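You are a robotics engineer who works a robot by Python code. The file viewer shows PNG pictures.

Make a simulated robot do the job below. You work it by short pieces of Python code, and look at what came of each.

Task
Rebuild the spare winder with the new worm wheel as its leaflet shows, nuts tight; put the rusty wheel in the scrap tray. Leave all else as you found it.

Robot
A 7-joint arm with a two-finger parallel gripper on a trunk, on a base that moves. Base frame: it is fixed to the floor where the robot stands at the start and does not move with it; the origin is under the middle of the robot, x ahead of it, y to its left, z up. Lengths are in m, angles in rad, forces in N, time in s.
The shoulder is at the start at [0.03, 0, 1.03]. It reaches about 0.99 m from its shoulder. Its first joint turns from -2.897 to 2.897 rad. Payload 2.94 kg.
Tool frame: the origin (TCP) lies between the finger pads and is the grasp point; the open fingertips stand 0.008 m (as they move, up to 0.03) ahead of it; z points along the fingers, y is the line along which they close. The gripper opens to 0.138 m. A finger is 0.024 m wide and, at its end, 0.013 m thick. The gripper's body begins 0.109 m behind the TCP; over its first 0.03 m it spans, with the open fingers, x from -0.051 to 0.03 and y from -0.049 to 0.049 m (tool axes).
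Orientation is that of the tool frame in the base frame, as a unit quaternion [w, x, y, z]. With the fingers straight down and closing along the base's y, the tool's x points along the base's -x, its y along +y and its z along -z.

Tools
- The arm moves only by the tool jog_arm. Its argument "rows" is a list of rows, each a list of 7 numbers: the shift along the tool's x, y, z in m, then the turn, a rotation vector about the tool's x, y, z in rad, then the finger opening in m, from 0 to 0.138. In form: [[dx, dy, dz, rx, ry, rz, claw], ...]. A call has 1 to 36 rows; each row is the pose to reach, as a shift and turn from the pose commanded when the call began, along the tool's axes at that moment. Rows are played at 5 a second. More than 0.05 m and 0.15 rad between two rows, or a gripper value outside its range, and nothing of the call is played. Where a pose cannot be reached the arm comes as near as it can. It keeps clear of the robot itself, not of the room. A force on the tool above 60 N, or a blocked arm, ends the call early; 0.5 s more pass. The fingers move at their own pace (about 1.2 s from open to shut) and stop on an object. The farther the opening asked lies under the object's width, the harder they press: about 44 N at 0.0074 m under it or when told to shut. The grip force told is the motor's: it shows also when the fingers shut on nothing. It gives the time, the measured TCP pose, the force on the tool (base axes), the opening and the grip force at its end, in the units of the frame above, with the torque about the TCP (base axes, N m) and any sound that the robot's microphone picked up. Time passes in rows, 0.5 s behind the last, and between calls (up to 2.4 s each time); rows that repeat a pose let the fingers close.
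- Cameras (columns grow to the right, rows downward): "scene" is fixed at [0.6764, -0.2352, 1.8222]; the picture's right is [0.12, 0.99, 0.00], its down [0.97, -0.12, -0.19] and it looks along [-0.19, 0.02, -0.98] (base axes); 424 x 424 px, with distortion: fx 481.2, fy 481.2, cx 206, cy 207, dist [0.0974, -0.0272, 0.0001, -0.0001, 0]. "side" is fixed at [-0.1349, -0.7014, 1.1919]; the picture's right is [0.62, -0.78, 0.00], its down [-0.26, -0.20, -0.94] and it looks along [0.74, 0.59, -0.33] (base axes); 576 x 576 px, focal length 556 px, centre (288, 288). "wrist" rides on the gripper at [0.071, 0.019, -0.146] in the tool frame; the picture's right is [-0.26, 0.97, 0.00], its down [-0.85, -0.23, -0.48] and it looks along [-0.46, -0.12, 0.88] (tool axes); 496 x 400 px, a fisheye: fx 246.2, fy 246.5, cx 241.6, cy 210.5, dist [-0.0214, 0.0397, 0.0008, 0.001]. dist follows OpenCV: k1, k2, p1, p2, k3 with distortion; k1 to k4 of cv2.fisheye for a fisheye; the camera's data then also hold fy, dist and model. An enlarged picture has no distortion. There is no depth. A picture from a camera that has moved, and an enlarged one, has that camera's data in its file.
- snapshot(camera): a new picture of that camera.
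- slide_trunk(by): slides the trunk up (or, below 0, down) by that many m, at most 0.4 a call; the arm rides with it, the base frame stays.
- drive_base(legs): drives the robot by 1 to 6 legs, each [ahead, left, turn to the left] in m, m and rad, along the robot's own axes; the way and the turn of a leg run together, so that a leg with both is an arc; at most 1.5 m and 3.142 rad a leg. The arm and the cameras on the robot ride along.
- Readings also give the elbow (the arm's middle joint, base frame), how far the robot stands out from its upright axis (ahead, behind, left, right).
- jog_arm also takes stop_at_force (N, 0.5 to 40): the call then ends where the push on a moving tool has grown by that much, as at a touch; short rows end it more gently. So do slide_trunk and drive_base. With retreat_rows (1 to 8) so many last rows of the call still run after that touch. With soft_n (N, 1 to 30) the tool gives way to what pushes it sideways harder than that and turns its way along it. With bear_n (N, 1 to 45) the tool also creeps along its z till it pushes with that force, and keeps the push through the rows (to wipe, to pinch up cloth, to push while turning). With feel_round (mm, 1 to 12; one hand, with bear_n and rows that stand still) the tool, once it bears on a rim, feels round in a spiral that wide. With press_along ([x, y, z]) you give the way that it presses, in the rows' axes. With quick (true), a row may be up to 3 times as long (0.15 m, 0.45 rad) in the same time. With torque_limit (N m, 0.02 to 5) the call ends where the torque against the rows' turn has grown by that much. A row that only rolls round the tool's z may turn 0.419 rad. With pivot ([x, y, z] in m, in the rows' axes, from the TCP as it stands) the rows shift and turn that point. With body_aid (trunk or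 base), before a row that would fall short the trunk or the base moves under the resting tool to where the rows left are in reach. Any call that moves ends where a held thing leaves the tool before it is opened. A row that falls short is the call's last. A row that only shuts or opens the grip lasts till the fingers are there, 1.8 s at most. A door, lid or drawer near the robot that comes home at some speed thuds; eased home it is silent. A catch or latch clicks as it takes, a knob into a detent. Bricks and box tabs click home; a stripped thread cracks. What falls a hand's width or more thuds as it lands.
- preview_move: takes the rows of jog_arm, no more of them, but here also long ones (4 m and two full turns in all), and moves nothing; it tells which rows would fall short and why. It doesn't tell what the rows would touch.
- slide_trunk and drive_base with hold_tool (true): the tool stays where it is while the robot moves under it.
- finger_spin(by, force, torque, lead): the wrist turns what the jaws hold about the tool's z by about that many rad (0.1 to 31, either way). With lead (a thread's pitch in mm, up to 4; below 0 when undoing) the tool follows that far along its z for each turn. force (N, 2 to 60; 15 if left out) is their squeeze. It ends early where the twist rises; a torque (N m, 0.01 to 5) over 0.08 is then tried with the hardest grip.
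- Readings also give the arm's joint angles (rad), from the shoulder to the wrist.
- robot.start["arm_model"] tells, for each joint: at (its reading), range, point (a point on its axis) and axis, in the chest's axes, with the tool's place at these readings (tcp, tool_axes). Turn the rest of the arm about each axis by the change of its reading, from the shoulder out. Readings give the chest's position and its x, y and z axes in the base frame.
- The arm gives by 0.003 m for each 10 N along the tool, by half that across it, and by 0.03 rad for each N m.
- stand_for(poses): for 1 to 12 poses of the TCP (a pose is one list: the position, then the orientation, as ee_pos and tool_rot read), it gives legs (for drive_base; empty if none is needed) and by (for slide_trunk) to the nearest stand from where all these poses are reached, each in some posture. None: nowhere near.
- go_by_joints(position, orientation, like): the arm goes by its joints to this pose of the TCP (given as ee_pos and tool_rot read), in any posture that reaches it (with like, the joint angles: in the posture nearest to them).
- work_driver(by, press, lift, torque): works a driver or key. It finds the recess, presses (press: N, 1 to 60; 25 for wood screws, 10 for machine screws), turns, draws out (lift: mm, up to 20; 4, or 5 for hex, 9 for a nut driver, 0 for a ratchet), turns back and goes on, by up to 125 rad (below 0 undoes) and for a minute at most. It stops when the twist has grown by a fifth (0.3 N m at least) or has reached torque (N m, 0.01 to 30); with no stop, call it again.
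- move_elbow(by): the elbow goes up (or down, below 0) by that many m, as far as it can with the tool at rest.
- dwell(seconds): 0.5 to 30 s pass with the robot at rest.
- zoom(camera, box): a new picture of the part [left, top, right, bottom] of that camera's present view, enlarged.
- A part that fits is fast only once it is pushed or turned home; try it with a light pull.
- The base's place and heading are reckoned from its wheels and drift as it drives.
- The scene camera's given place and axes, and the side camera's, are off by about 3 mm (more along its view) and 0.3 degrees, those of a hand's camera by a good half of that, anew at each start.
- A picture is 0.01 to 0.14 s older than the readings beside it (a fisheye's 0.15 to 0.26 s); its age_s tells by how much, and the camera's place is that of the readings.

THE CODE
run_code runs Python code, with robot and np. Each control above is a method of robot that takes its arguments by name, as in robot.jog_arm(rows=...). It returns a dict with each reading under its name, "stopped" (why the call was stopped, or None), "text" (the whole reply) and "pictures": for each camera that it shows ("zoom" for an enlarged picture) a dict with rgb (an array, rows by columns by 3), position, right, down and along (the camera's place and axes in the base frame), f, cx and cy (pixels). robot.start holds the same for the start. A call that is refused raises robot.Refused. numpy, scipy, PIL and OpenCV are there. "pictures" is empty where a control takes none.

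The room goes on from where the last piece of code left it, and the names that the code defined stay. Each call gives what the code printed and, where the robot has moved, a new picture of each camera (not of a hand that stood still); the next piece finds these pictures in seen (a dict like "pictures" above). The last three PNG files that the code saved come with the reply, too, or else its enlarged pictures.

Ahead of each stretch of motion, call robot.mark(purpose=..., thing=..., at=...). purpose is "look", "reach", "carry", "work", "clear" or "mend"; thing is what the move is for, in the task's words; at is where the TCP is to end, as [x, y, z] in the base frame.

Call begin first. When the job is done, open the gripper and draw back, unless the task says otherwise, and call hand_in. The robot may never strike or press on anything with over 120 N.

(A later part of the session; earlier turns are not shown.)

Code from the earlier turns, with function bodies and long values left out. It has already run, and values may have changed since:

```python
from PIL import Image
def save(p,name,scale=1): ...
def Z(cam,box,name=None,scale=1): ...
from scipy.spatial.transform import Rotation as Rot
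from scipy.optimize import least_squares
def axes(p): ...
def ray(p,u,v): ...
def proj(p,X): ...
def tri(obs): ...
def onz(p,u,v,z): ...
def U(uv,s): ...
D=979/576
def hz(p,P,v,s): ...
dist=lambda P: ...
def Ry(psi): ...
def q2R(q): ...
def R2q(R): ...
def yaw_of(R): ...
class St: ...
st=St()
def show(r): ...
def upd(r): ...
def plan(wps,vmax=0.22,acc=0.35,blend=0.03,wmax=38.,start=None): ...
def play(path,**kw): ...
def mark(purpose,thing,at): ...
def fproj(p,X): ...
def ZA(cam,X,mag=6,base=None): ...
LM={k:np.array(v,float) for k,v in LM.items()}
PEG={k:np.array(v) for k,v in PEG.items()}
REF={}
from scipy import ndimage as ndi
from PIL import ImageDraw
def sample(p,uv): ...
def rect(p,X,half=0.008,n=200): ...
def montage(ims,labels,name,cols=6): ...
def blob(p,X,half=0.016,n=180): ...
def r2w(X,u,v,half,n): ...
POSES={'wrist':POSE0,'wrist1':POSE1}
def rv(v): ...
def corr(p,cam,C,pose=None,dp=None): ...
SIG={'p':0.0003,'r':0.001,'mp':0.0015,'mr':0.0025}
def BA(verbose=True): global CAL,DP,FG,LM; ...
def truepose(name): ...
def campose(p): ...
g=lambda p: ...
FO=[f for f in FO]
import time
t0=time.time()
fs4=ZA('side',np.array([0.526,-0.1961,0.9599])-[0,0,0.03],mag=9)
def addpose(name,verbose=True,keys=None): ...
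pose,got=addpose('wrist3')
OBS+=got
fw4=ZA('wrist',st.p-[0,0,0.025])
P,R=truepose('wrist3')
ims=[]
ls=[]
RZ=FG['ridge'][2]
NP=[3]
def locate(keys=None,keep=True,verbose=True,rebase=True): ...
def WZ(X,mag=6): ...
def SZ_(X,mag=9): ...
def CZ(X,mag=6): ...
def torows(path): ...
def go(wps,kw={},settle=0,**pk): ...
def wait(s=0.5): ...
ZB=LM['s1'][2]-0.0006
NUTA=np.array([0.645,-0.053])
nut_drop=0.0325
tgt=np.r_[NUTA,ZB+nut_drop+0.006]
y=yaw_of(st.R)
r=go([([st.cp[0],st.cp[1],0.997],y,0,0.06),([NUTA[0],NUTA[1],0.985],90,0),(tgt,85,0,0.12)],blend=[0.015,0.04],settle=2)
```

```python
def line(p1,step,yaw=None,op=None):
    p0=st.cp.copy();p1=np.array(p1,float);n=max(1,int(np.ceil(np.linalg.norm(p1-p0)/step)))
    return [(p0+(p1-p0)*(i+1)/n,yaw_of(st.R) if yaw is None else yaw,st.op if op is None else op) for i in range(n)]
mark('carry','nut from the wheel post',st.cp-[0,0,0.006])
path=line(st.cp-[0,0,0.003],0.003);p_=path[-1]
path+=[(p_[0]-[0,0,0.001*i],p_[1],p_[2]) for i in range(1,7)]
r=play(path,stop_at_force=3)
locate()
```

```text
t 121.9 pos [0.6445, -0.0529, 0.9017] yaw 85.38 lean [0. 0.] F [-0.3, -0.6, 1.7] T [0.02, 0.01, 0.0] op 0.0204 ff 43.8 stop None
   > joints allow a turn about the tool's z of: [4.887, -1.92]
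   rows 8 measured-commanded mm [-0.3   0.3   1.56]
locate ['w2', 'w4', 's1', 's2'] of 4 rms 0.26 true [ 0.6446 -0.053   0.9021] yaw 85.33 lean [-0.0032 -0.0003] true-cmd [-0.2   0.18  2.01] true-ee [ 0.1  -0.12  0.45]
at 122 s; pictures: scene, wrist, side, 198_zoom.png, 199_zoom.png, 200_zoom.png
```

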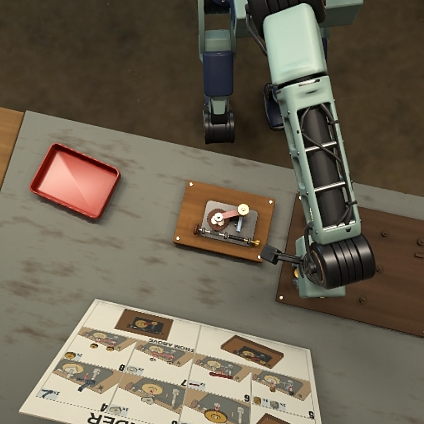

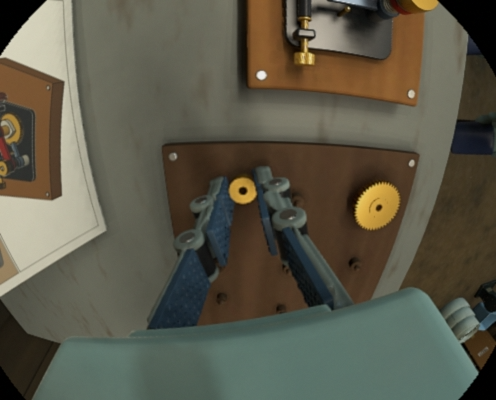

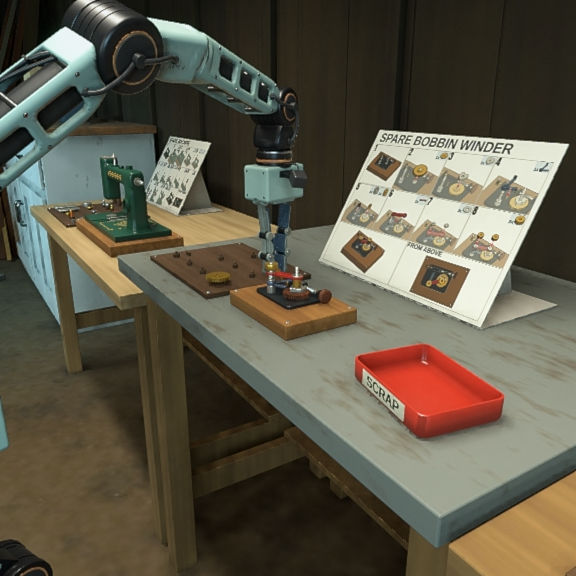

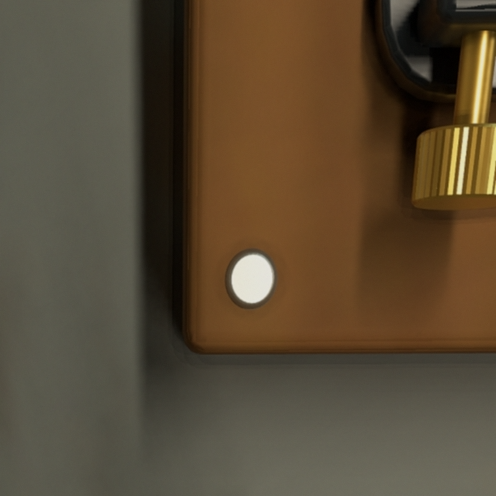

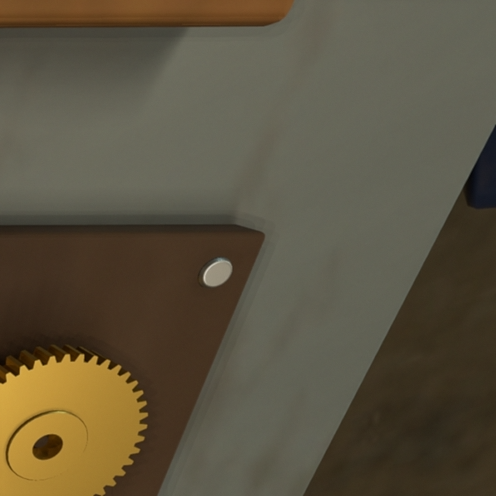

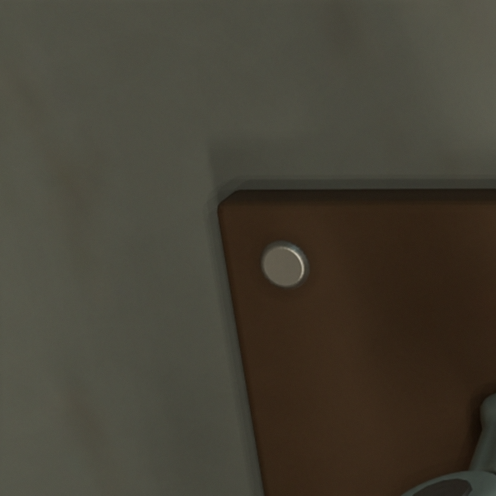

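```python
st.cp=np.array([0.6448,-0.0532,0.9001]);st.R=Ry(85.30)
NUTA=st.P[:2].copy();Z_NUT_BOARD=0.9021
mark('clear','nut from the wheel post',st.cp+[0,0,0.03])
play([(st.cp+[0,0,0.001],85.3,0.031)])
B=LM['B'];tgt=np.array([B[0],B[1],B[2]-0.007+RZ])
mark('reach','nut on the lever post',tgt)
go([([st.cp[0],st.cp[1],0.992],70,0.031),([B[0],B[1],0.995],0,0.031),(tgt,0,0.031,0.07)],blend=[0.045,0.015],settle=2)
locate()
print('B - ridge centre',(LM['B']-st.P-st.RT@[0,0,RZ])*1000)
save(SZ_(st.P-[0,0,0.03]),'b.png',1.5);save(WZ(st.P-[0,0,0.025]),'a.png',1.5)
```

```text
t 122.6 pos [0.6439, -0.0523, 0.9017] yaw 85.38 lean [0. 0.] F [-0.3, 0.1, 0.1] T [0.0, 0.01, 0.02] op 0.031 ff 0.0 stop None
   > joints allow a turn about the tool's z of: [4.887, -1.92]
   rows 1 measured-commanded mm [-0.9  0.9  0.6]
t 126.3 pos [0.5173, -0.15, 0.9622] yaw -0.11 lean [0.004 0.002] F [0.8, 0.4, 0.4] T [0.01, -0.03, -0.02] op 0.031 ff 0.1 stop None
   > mean force: [-0.36, -0.16, -0.31]
   > joints allow a turn about the tool's z of: [3.491, -3.491]
   rows 18 measured-commanded mm [-1.38 -0.37  1.75]
locate ['w1', 'w2', 'w3', 's1', 's3'] of 5 rms 0.19 true [ 0.5182 -0.1489  0.9614] yaw -0.03 lean [0.0033 0.0032] true-cmd [-0.46  0.77  0.99] true-ee [ 0.92  1.15 -0.76]
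B - ridge centre [ 0.3746 -0.8575  6.0088]
at 126 s; pictures: scene, wrist, side, b.png, a.png
```

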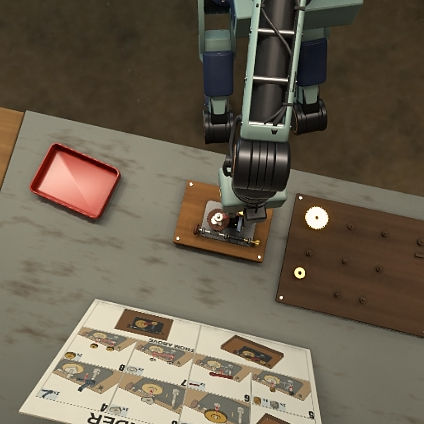

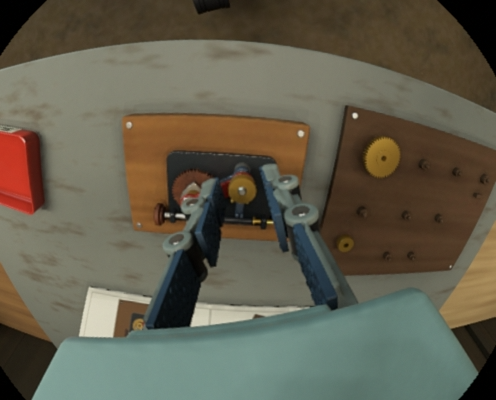

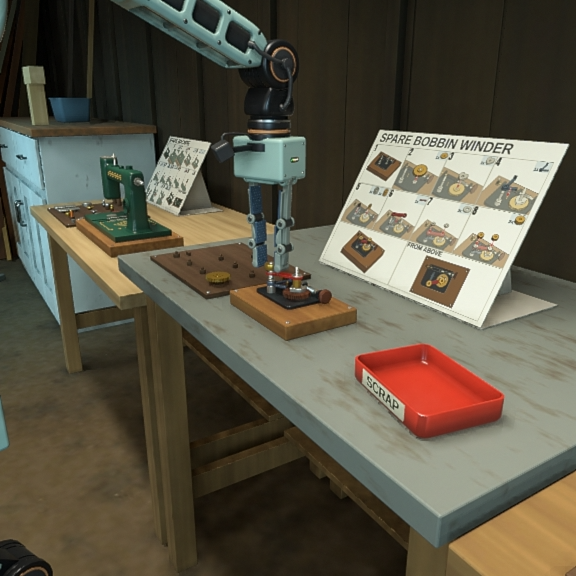

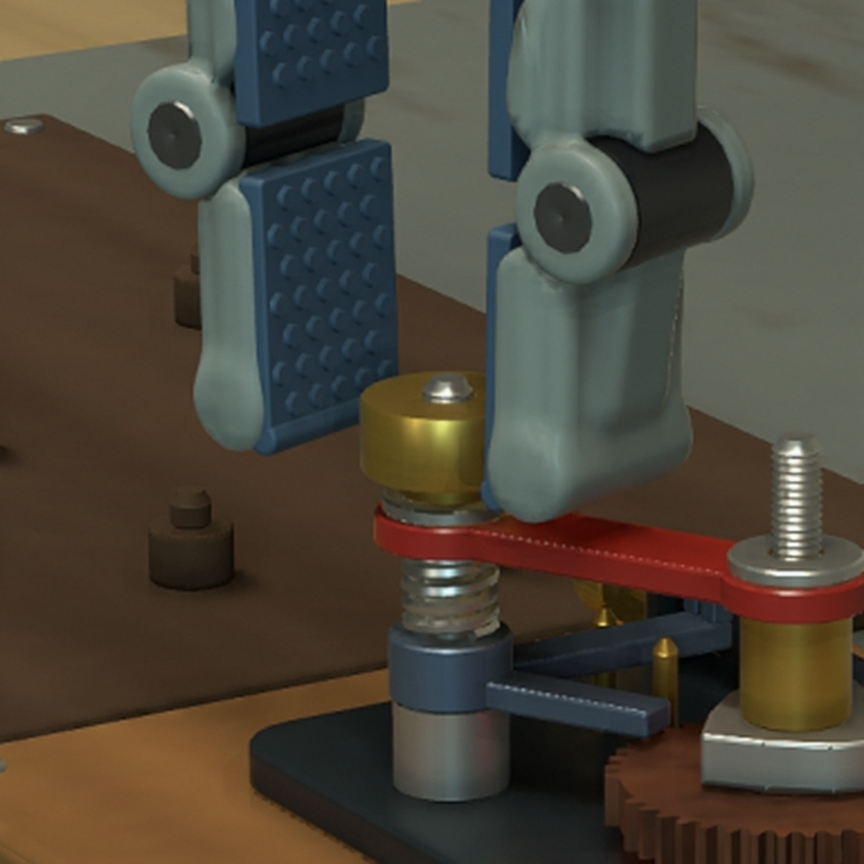

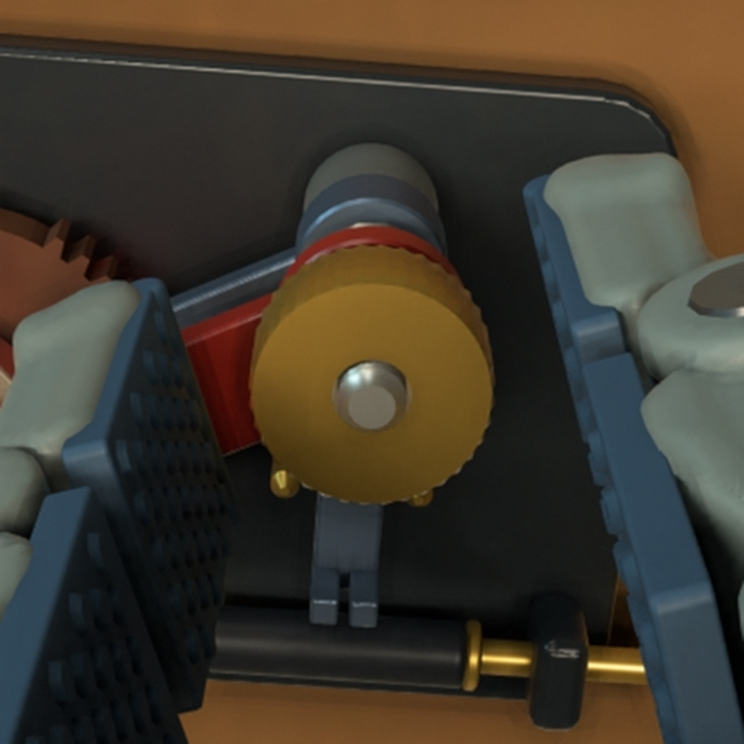

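```python
mark('work','nut on the lever post',tgt)
play([(tgt,0,0.026)])
r=robot.finger_spin(by=-31,force=15,torque=0.6,lead=-1.0);upd(r)
locate();print(st.r['joint angles'])
print('B - ridge centre',(LM['B']-st.P-st.RT@[0,0,RZ])*1000)
save(SZ_(st.P-[0,0,0.03]),'b.png',1.5);save(WZ(st.P-[0,0,0.025]),'a.png',1.5)
```

```text
t 127.3 pos [0.518, -0.1495, 0.9594] yaw -0.00 lean [-0.004 -0.004] F [-0.2, 0.5, 0.6] T [0.01, -0.01, -0.01] op 0.0252 ff 0.1 stop None
   > joints allow a turn about the tool's z of: [3.491, -3.491]
   rows 1 measured-commanded mm [-0.68  0.13 -1.05]
t 197.3 pos [0.5193, -0.1489, 0.9632] yaw -179.89 lean [-0.002 -0.018] F [-0.3, 0.1, 0.5] T [0.03, -0.02, -0.01] op 0.0313 ff 0.1 stop None
   > mean force: [0.04, -0.11, -0.09]
   > fingers rolled: -18.85
   > strokes: 7
locate ['w1', 'w3', 'w4', 's1', 's2'] of 5 rms 0.36 true [ 0.5189 -0.1491  0.9621] yaw -179.85 lean [-0.0006 -0.0176] true-cmd [0.2  0.5  1.67] true-ee [-0.42 -0.23 -1.08]
[0.979, 0.609, 1.011, 1.576, -0.553, 1.26, -3.019]
B - ridge centre [-0.1845 -0.044   5.3273]
at 197 s; pictures: scene, wrist, side, b.png, a.png
```

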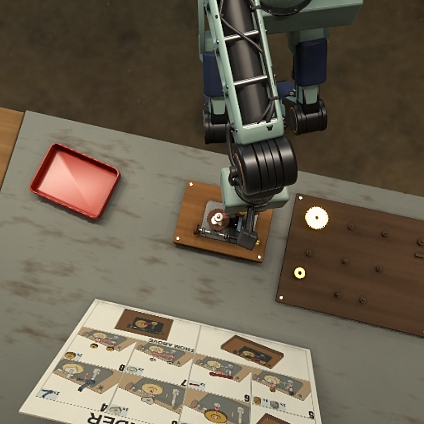

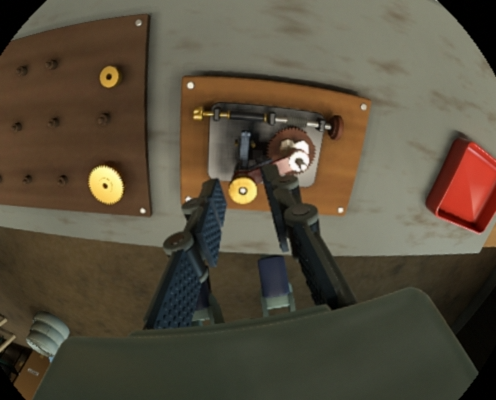

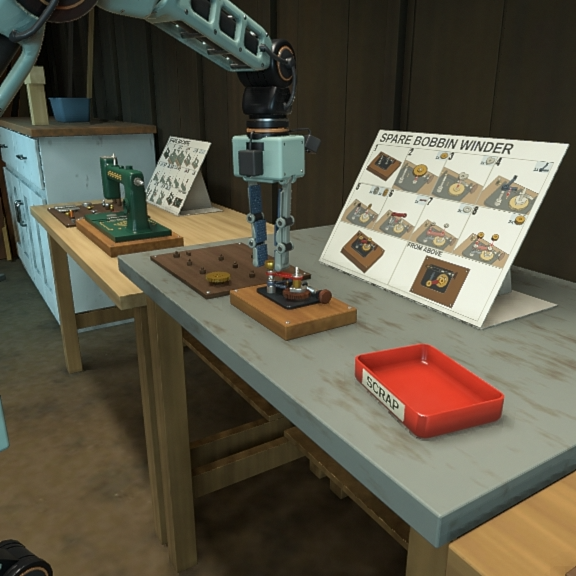

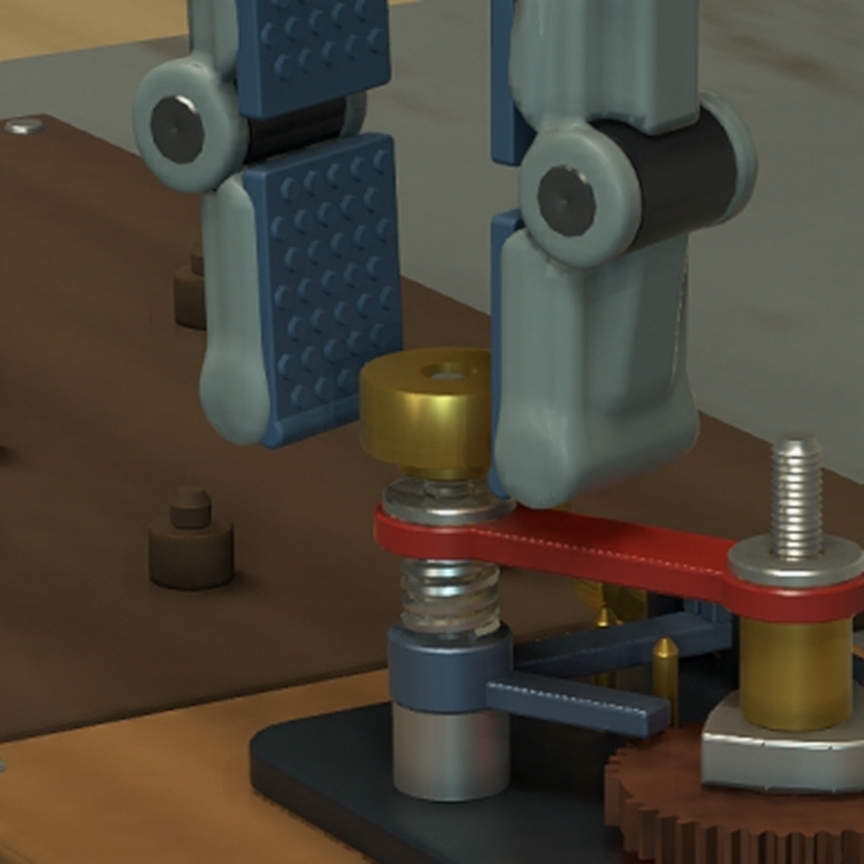

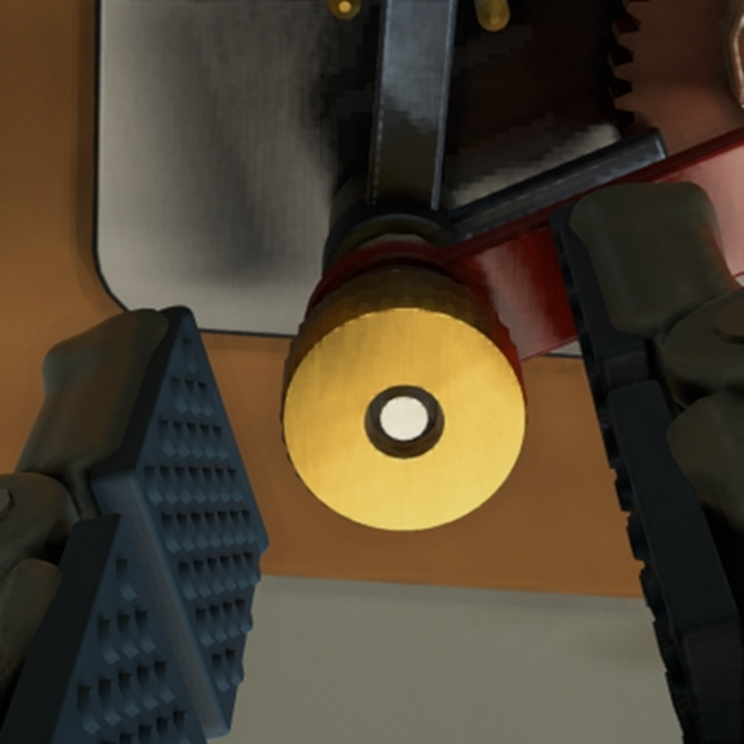

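```python
r=robot.finger_spin(by=-18,force=15,lead=-1.0);upd(r)
locate();print(st.r['joint angles'])
print('B - ridge centre',(LM['B']-st.P-st.RT@[0,0,RZ])*1000)
save(SZ_(st.P-[0,0,0.03]),'b.png',1.5);save(WZ(st.P-[0,0,0.025]),'a.png',1.5)
```

```text
t 236.0 pos [0.5191, -0.1491, 0.9689] yaw -179.31 lean [ 0.0021 -0.014 ] F [0.1, 0.3, -0.3] T [-0.02, -0.04, 0.04] op 0.0203 ff 43.4 stop it has come off its thread and is still held
   > fingers rolled: -9.425
   > strokes: 4
   > stopped: it has come off its thread and is still held
locate ['w1', 'w2', 'w3', 'w4', 's1', 's2'] of 6 rms 0.21 true [ 0.519  -0.1489  0.9691] yaw -179.28 lean [ 0.0016 -0.0109] true-cmd [0.16 0.26 6.99] true-ee [-0.06  0.24  0.21]
[1.025, 0.644, 1.098, 1.562, -0.599, 1.302, -2.997]
B - ridge centre [-0.4086 -0.4817 -1.6627]
at 236 s; pictures: scene, wrist, side, b.png, a.png
```

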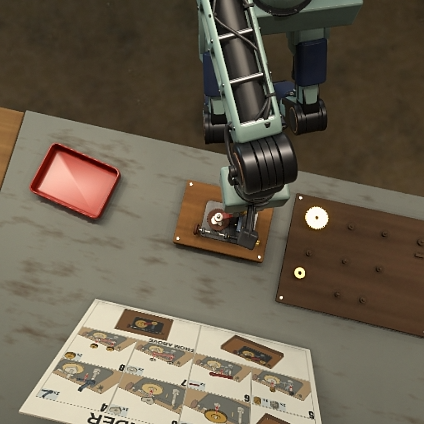

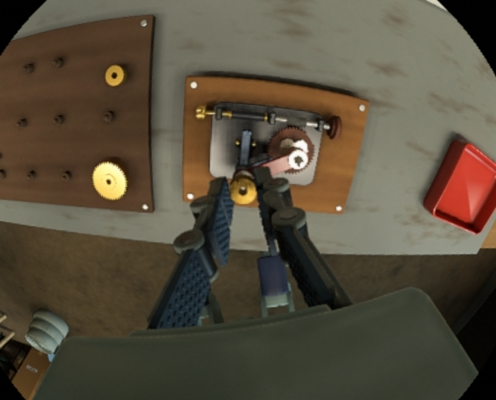

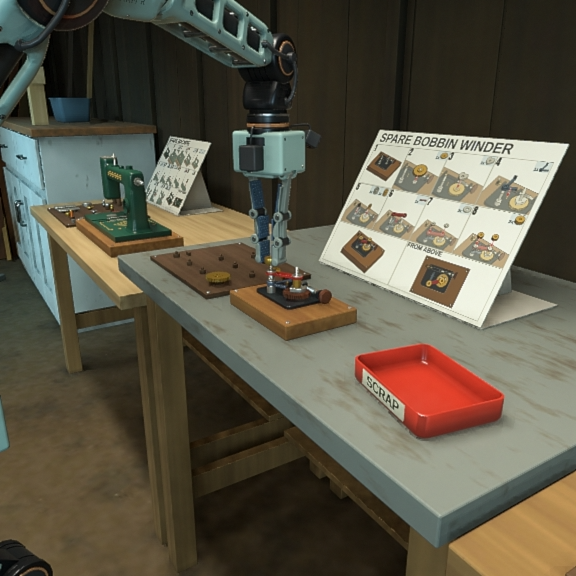

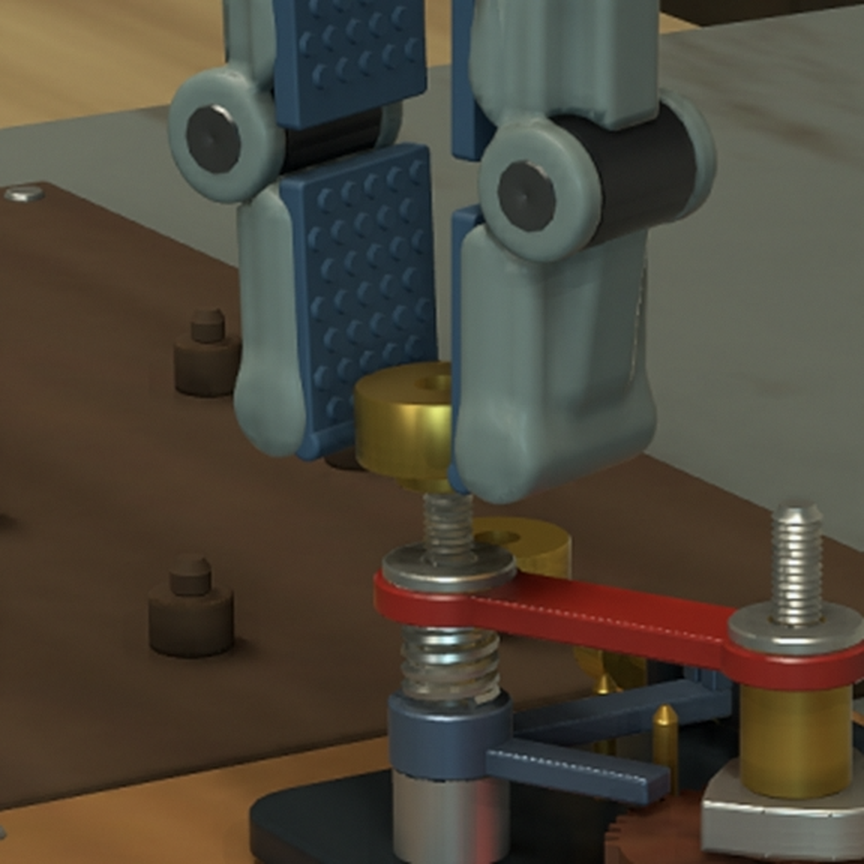

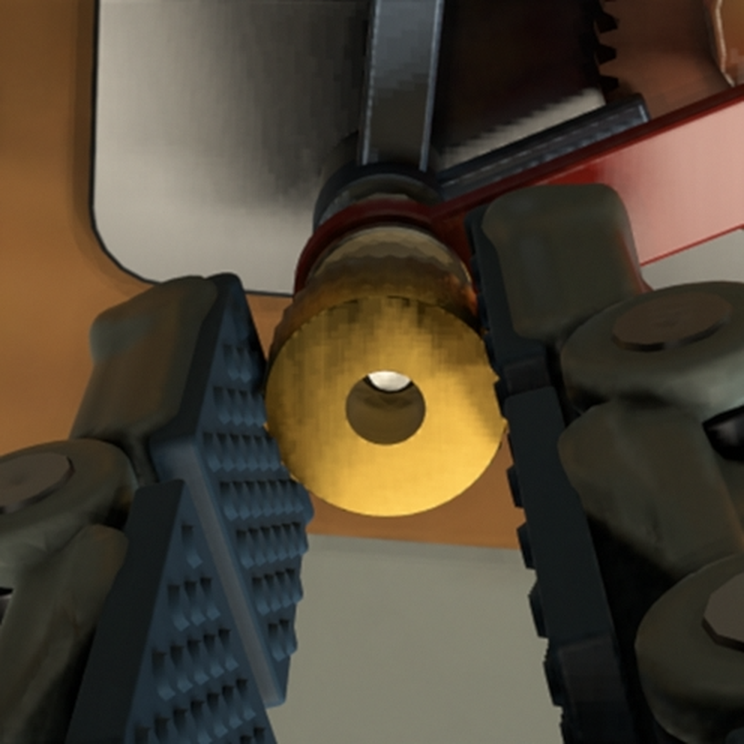

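```python
def yaw_of(R):
    y=np.degrees(np.arctan2(-R[1,0],-R[0,0]));return y+360 if y<-165 else y
st.op=0.0
NUTB=np.array([0.695,-0.030]);tgt=np.r_[NUTB,0.9015]
mark('carry','nut from the lever post',tgt)
y=yaw_of(st.R)
r=go([([st.cp[0],st.cp[1],0.995],y,0,0.06),([NUTB[0],NUTB[1],0.965],92,0),(tgt+[0,0,0.008],90,0,0.10),(tgt,90,0,0.015)],blend=[0.012,0.035,0.003],settle=2)
locate(rebase=False)
# the fixed cameras now see both washers
ca=CZ((LM['A']+LM['B'])/2-[0,0,0.013]);save(ca,'a.png',2.2)
sa=SZ_((LM['A']+LM['B'])/2-[0,0,0.02],10);save(sa,'b.png',1.7)
```

```text
t 240.3 pos [0.6933, -0.0304, 0.9023] yaw 90.32 lean [0.0028 0.    ] F [0.9, -1.0, 0.1] T [-0.02, -0.01, 0.02] op 0.0203 ff 43.5 stop None
   > mean force: [0.28, 0.38, 0.64]
   > joints allow a turn about the tool's z of: [4.712, -1.745]
   rows 21 measured-commanded mm [-1.7 -0.4  0.8]
locate ['w2', 'w4', 's1', 's2'] of 4 rms 0.35 true [ 0.6948 -0.03    0.9014] yaw 90.26 lean [ 0.0039 -0.001 ] true-cmd [-0.23  0.03 -0.08] true-ee [ 1.47  0.43 -0.88]
at 240 s; pictures: scene, wrist, side, a.png, b.png
```

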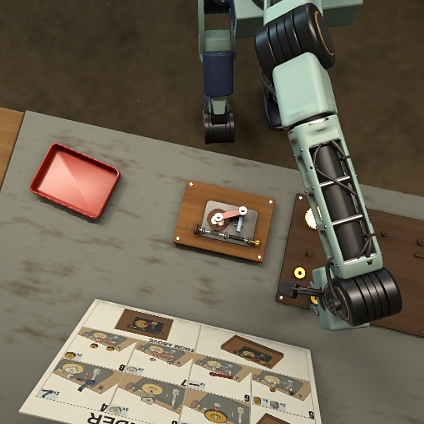

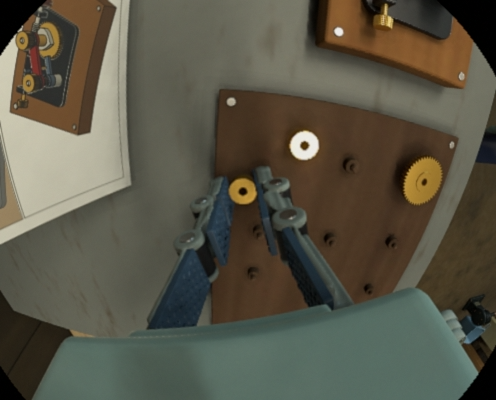

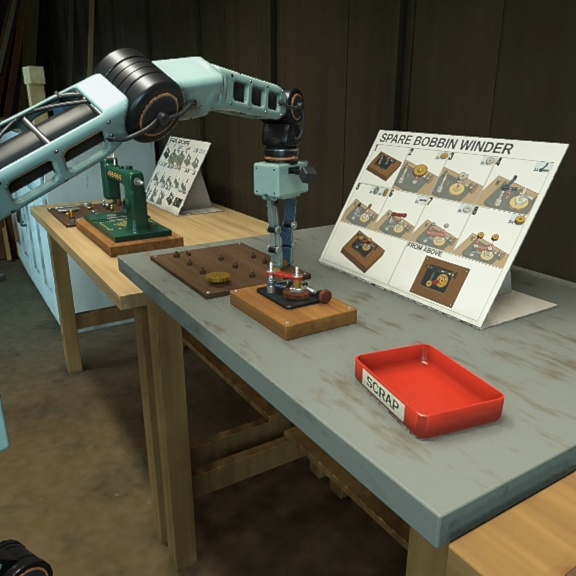

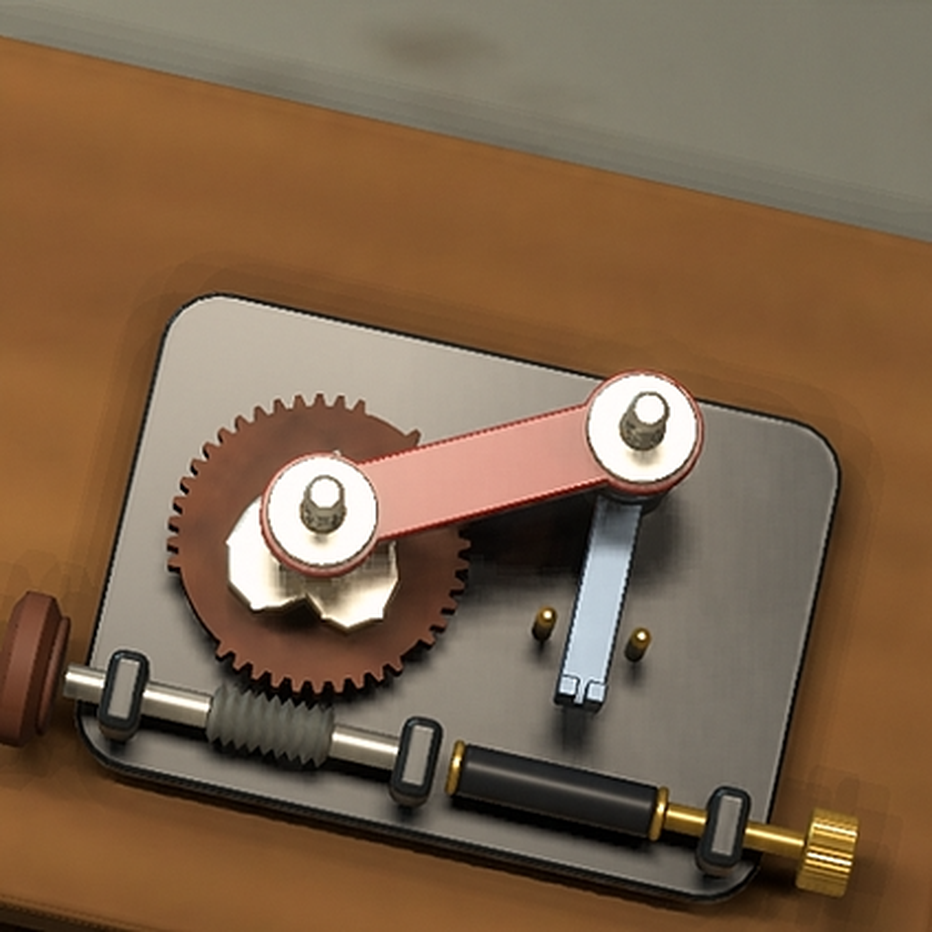

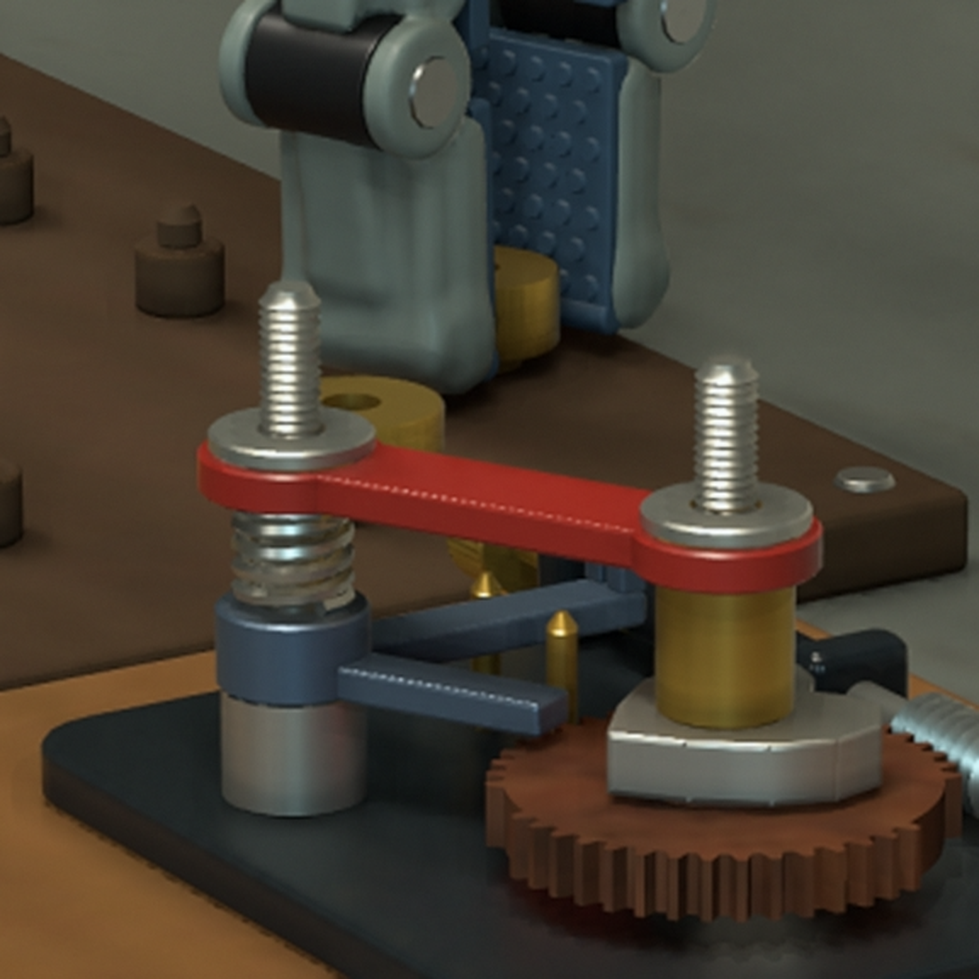

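```python
SIG.update(p=0.0007,r=0.002);BA();RZ=FG['ridge'][2];TIP=RZ+0.0016;ZB=LM['s1'][2]-0.0006
def recal(q,cam):  # undo nothing: take a new corrected picture instead
    return q
sa=SZ_((LM['A']+LM['B'])/2-[0,0,0.02],10);ca=CZ((LM['A']+LM['B'])/2-[0,0,0.013])
def frontz(q,C,r,v,s):
    """height of the near edge of a level circle that shows in row v"""
    d=q['position'][:2]-C[:2];d/=np.linalg.norm(d);return hz2(q,C[:2]+r*d,v,s)
def hz2(q,xy,v,s):
    zs=np.linspace(0.84,1.0,1601);X=np.c_[np.full_like(zs,xy[0]),np.full_like(zs,xy[1]),zs]
    return np.interp((v+.5)/s-.5,proj(q,X)[::-1,1],zs[::-1])
A=LM['A'];B=LM['B']
for nm,C in(('A',A),('B',B)): print(nm,'mm/px',(C-sa['position'])@sa['along']/sa['f']/D*1000,(proj(sa,C)+.5)*D-.5)
for n,r_,v in[('post top',0.002,365),('washer top',0.008,532),('washer bot',0.008,548),('link bot',0.0085,590),('sleeve bot',0.0065,726),('wheel top',0.0225,858),('wheel bot',0.0225,920)]: print('A',n,round(frontz(sa,A,r_,v,D),4))
for n,r_,v in[('post top',0.002,291),('washer top',0.008,457),('washer bot',0.008,472),('link bot',0.0085,514),('hub top',0.0073,627),('hub bot',0.0073,706),('plate',0.007,815)]: print('B',n,round(frontz(sa,B,r_,v,D),4))
def overlay(q,name,circles=(),lines=(),s=2,pts=()):
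    im=Image.fromarray(q['rgb'].astype(np.uint8));im=im.resize((int(im.width*s),int(im.height*s)),Image.LANCZOS);d=ImageDraw.Draw(im)
    t=np.linspace(0,2*np.pi,49)
    for c in circles:
        X=np.c_[c[0][0]+c[1]*np.cos(t),c[0][1]+c[1]*np.sin(t),np.full_like(t,c[0][2])]
        for u,v in (proj(q,X)+.5)*s-.5: d.ellipse([u-.8,v-.8,u+.8,v+.8],fill=c[2] if len(c)>2 else (0,255,0))
    for l in lines: d.line([tuple(x) for x in (proj(q,np.array(l))+.5)*s-.5],fill=(255,0,255))
    for X in pts:
        u,v=(proj(q,X)+.5)*s-.5;d.line([u-5,v,u+5,v],fill=(255,0,0));d.line([u,v-5,u,v+5],fill=(255,0,0))
    if name: im.save(name)
    return np.array(im)
locate(keep=False,rebase=False)
ims=[];ls=[]
PEGV={}
for k,X in PEG.items():
    X=X+[-0.001,-0.002,0.0055]
    for cam in('scene','side','w'):
        q=corr(REF[cam,k],cam,CAL) if cam!='w' else WZ(X)
        PEGV[cam,k]=q
        im,_=rect(q,X,0.01,140);im=im*1.7;im[70,:]=im[70,:]*.6+[0,100,0];im[:,70]=im[:,70]*.6+[0,100,0];ims.append(im);ls.append(k+cam)
montage(ims,ls,'a.png',cols=9)
```

```text
cost 57.7 190
scene [-0.3027 -0.1644 -1.1599] [-0.166   0.0835  0.0684]
side [0.5656 2.8405 0.8056] [ 0.1056 -0.1371 -0.0499]
mount [-0.2874 -0.6729  0.0158] [0.0891 0.131  0.0787]
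wrist [-0.8611  0.1659 -0.2312] [ 0.0792  0.0466 -0.0159]
wrist2 [ 0.504  -0.1707 -0.3337] [0.051  0.005  0.0004]
wrist3 [-0.5054 -0.563  -0.3794] [-0.0999  0.0117  0.0583]
wrist4 [-0.6899 -0.6326  0.2763] [-0.0399 -0.0212  0.0341]
wrist5 [ 0.7517 -0.1169 -0.217 ] [-0.0035 -0.0193  0.0124]
wrist6 [0.9325 0.2807 1.2983] [-0.0692 -0.0549  0.0281]
wrist7 [ 0.5496  0.7882 -0.9912] [ 0.1253 -0.0347  0.0813]
wrist8 [-0.3197  0.162   0.5082] [ 0.0421  0.0395 -0.0229]
wrist9 [-0.2934 -0.0182  0.2375] [ 0.0318 -0.0268 -0.0697]
w1 [ 0.4453 -0.2414  0.8863]
w2 [ 0.5    -0.0888  0.8863]
w3 [ 0.5508 -0.2791  0.8863]
w4 [ 0.6056 -0.1264  0.8862]
s1 [ 0.4959 -0.0258  0.8713]
s2 [ 0.6862 -0.0939  0.8713]
s3 [0.7783 0.1629 0.8713]
s4 [0.5875 0.2306 0.8713]
A [ 0.5252 -0.1965  0.9412]
B [ 0.5184 -0.1497  0.9412]
ridge [0.0111 0.0012 0.0259]
top [ 0.0118  0.0016 -0.006 ]
cap [ 0.0132  0.0136 -0.01  ]
[('wrist', 'A', [-0.02, -0.32]), ('side', 's3', [-0.29, 0.03]), ('side', 'B', [-0.26, -0.08]), ('wrist2', 'cap', [-0.25, 0.18]), ('side', 'ridge', [0.52, -0.15]), ('side', 'ridge', [-0.52, -0.18]), ('side', 'top', [0.49, 0.62]), ('side', 'top', [0.0, -0.27]), ('side', 'cap', [-0.27, -0.05]), ('wrist3', 'ridge', [0.49, -0.3]), ('wrist3', 'ridge', [-0.25, -0.19]), ('wrist3', 'top', [-0.4, -0.9]), ('wrist3', 'cap', [0.29, -0.12])]
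A mm/px 0.09218039621842211 [724.4031 359.1868]
B mm/px 0.09455929636261598 [287.4614 286.9845]
A post top 0.9413
A washer top 0.9271
A washer bot 0.9255
A link bot 0.9216
A sleeve bot 0.9077
A wheel top 0.9005
A wheel bot 0.8944
B post top 0.9414
B washer top 0.9268
B washer bot 0.9254
B link bot 0.9214
B hub top 0.9097
B hub bot 0.9018
B plate 0.8907
locate ['w2', 'w4', 's1', 's2'] of 4 rms 0.24 true [ 0.6945 -0.03    0.901 ] yaw 90.21 lean [ 0.0024 -0.0011] true-cmd [-0.49 -0.04 -0.53] true-ee [ 1.21  0.36 -1.33]
at 240 s; pictures: a.png
```

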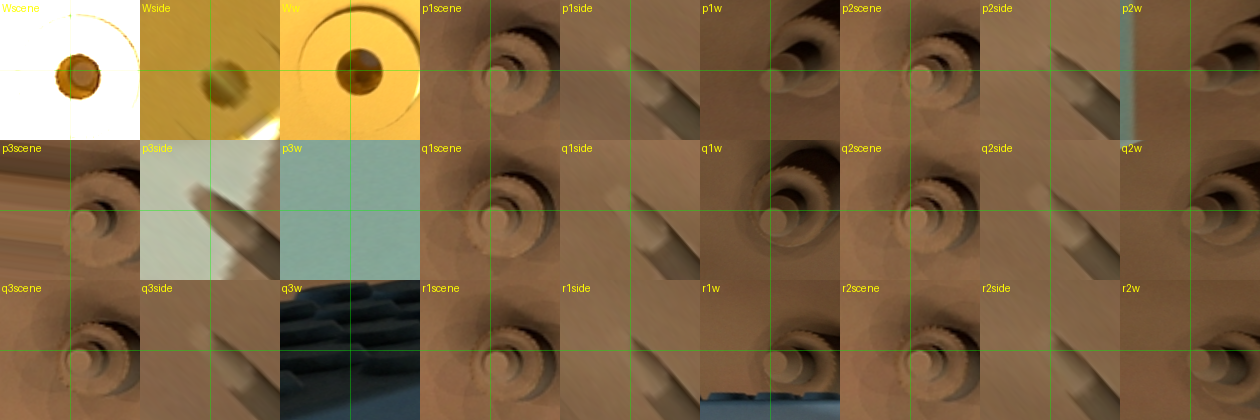

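```python
def circfit(q,X,r,search=0.003,arc=None,sign=0,rfree=False,n=72,d=0.00018):
    """level circle of radius r at X's height with the strongest edge"""
    t=np.linspace(0,2*np.pi,n,endpoint=False) if arc is None else np.radians(np.concatenate([np.linspace(a,b,n//len(arc)) for a,b in arc]))
    e=np.c_[np.cos(t),np.sin(t),0*t];im=ndi.gaussian_filter(q['rgb'].astype(float),(0.7,0.7,0));qq=dict(q,rgb=im)
    def score(c,r):
        c=np.atleast_2d(c)[:,None,:]
        df=sample(qq,proj(q,c+e*(r-d)))-sample(qq,proj(q,c+e*(r+d)))
        v=np.linalg.norm(df,axis=-1) if sign==0 else sign*df.mean(-1)
        return (np.sign(v)*np.sqrt(np.abs(v))).mean(1)
    c=np.array(X,float)
    for s_,m in((search,31),(search/10,13)):
        g=np.linspace(-s_,s_,m);G=np.array([[a,b,0] for a in g for b in g])+c
        rs=[r] if not rfree else r+np.linspace(-1,1,9)*(0.0008 if m==31 else 0.0002)
        sc_=np.array([score(G,r_) for r_ in rs]);i,j=np.unravel_index(sc_.argmax(),sc_.shape);c=G[j];r=rs[i]
    return c,r,sc_.max()
ZP=0.8819;ZS=0.8767
PG={};ims=[];ls=[]
for k,X in PEG.items():
    if k=='W': continue
    X=np.array([X[0]-0.002,X[1]-0.003,ZP]);q=PEGV['scene',k]
    c,r_,s_=circfit(q,X,0.0016,0.002,sign=1,rfree=True);c2,r2,s2=circfit(q,[c[0],c[1],ZS],0.0055,0.001,sign=1,rfree=True)
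    PG[k]=c;print(k,c,round(r_*1000,2),'shoulder',np.round((c2-c)[:2]*1000,2),round(r2*1000,2))
    for cam in('scene','side','w'):
        q=PEGV[cam,k];s=4
        im=overlay(q,None,[(c,r_),([c[0],c[1],ZS],r2),([c[0],c[1],ZB],r2,(255,255,0))],s=s);u,v=((proj(q,c-[0,0,0.005])+.5)*s).astype(int)
        pad=np.pad(im,((400,400),(400,400),(0,0)));ims.append(pad[v+280:v+520,u+280:u+520]*1.5);ls.append(k+cam)
montage(ims,ls,'a.png',cols=6)
```

```text
p1 [0.5656 0.0627 0.8819] 1.7 shoulder [ 0.  -0.3] 5.8
p2 [0.5876 0.1241 0.8819] 1.6 shoulder [-0.03 -0.4 ] 5.05
p3 [0.6113 0.19   0.8819] 1.55 shoulder [-0.13 -0.57] 6.5
q1 [ 0.6082 -0.027   0.8819] 1.8 shoulder [-0.22 -0.4 ] 5.75
q2 [0.6317 0.0391 0.8819] 1.65 shoulder [-0.05 -0.45] 5.05
q3 [0.6536 0.1005 0.8819] 1.65 shoulder [-0.13 -0.47] 5.05
r1 [0.6919 0.0137 0.8819] 1.65 shoulder [-0.1  -0.43] 5.05
r2 [0.7078 0.0585 0.8819] 1.65 shoulder [-0.2  -0.45] 5.05
at 240 s; pictures: a.png
```

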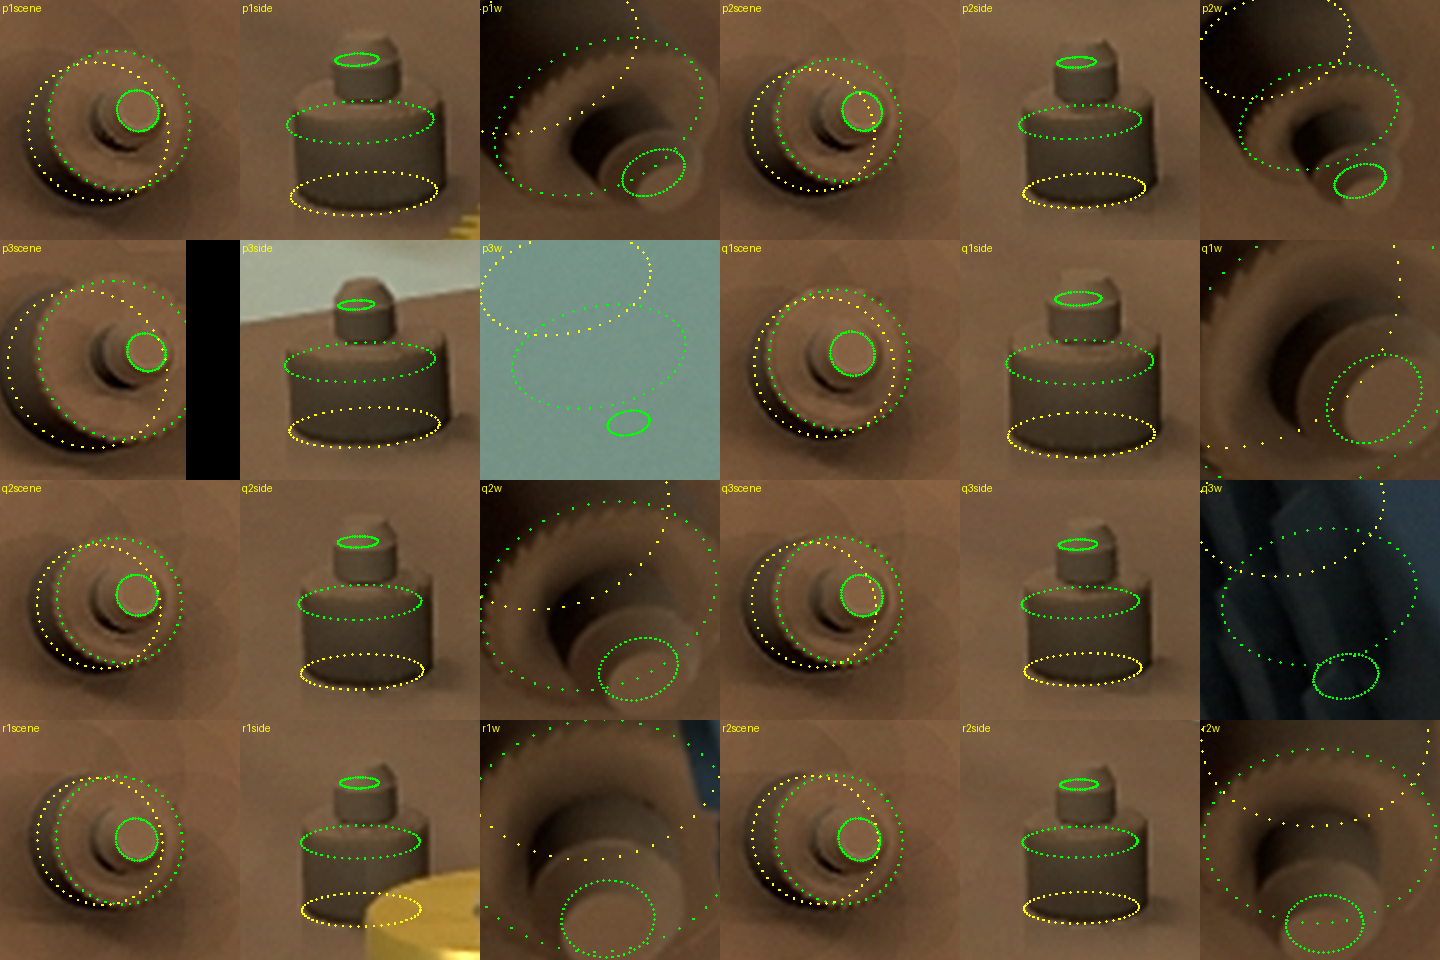

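```python
ZP=0.8831;ZS=0.8777
ims=[];ls=[]
for k in list(PG):
    X=np.array([PG[k][0],PG[k][1]-0.0003,ZP]);q=PEGV['scene',k]
    c,r_,s_=circfit(q,X,0.0016,0.001,sign=1);c2,r2,s2=circfit(q,[c[0],c[1],ZS],0.0055,0.001,sign=1,rfree=True)
    cw=circfit(PEGV['w',k],c,0.0016,0.001,sign=1)[0]
    PG[k]=np.r_[(c[:2]+c2[:2])/2,ZP];print(k,PG[k],'shoulder',np.round((c2-c)[:2]*1000,2),round(r2*1000,2),'wrist',np.round((cw-PG[k])[:2]*1000,2))
    c=PG[k]
    for cam in('scene','side','w'):
        q=PEGV[cam,k];s=4 if cam!='w' else 2.2
        im=overlay(q,None,[(c,r_),([c[0],c[1],ZS],r2),([c[0],c[1],ZB],r2,(255,255,0))],s=s);u,v=((proj(q,c-[0,0,0.005])+.5)*s).astype(int)
        pad=np.pad(im,((400,400),(400,400),(0,0)));ims.append(pad[v+280:v+520,u+280:u+520]*1.5);ls.append(k+cam)
montage(ims,ls,'a.png',cols=6)
print('link pegs',np.linalg.norm(PG['r2']-PG['r1']),'posts',np.linalg.norm(LM['A']-LM['B']))
```

```text
p1 [0.5657 0.0622 0.8831] shoulder [-0.1  -0.23] 5.8 wrist [-0.22  0.6 ]
p2 [0.5877 0.1234 0.8831] shoulder [-0.05 -0.3 ] 5.05 wrist [-0.09  0.58]
p3 [0.6113 0.1892 0.8831] shoulder [-0.07 -0.43] 6.5 wrist [0.53 1.32]
q1 [ 0.6082 -0.0274  0.8831] shoulder [-0.3  -0.28] 5.75 wrist [0.15 0.18]
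q2 [0.6317 0.0385 0.8831] shoulder [-0.07 -0.42] 5.0 wrist [0.13 0.39]
q3 [0.6536 0.0999 0.8831] shoulder [-0.17 -0.38] 5.05 wrist [1.18 0.71]
r1 [0.6918 0.0132 0.8831] shoulder [-0.13 -0.42] 5.0 wrist [0.17 0.19]
r2 [0.7077 0.058  0.8831] shoulder [-0.27 -0.37] 5.05 wrist [0.35 0.08]
link pegs 0.04751432020980623 posts 0.04727844863049063
at 240 s; pictures: a.png
```

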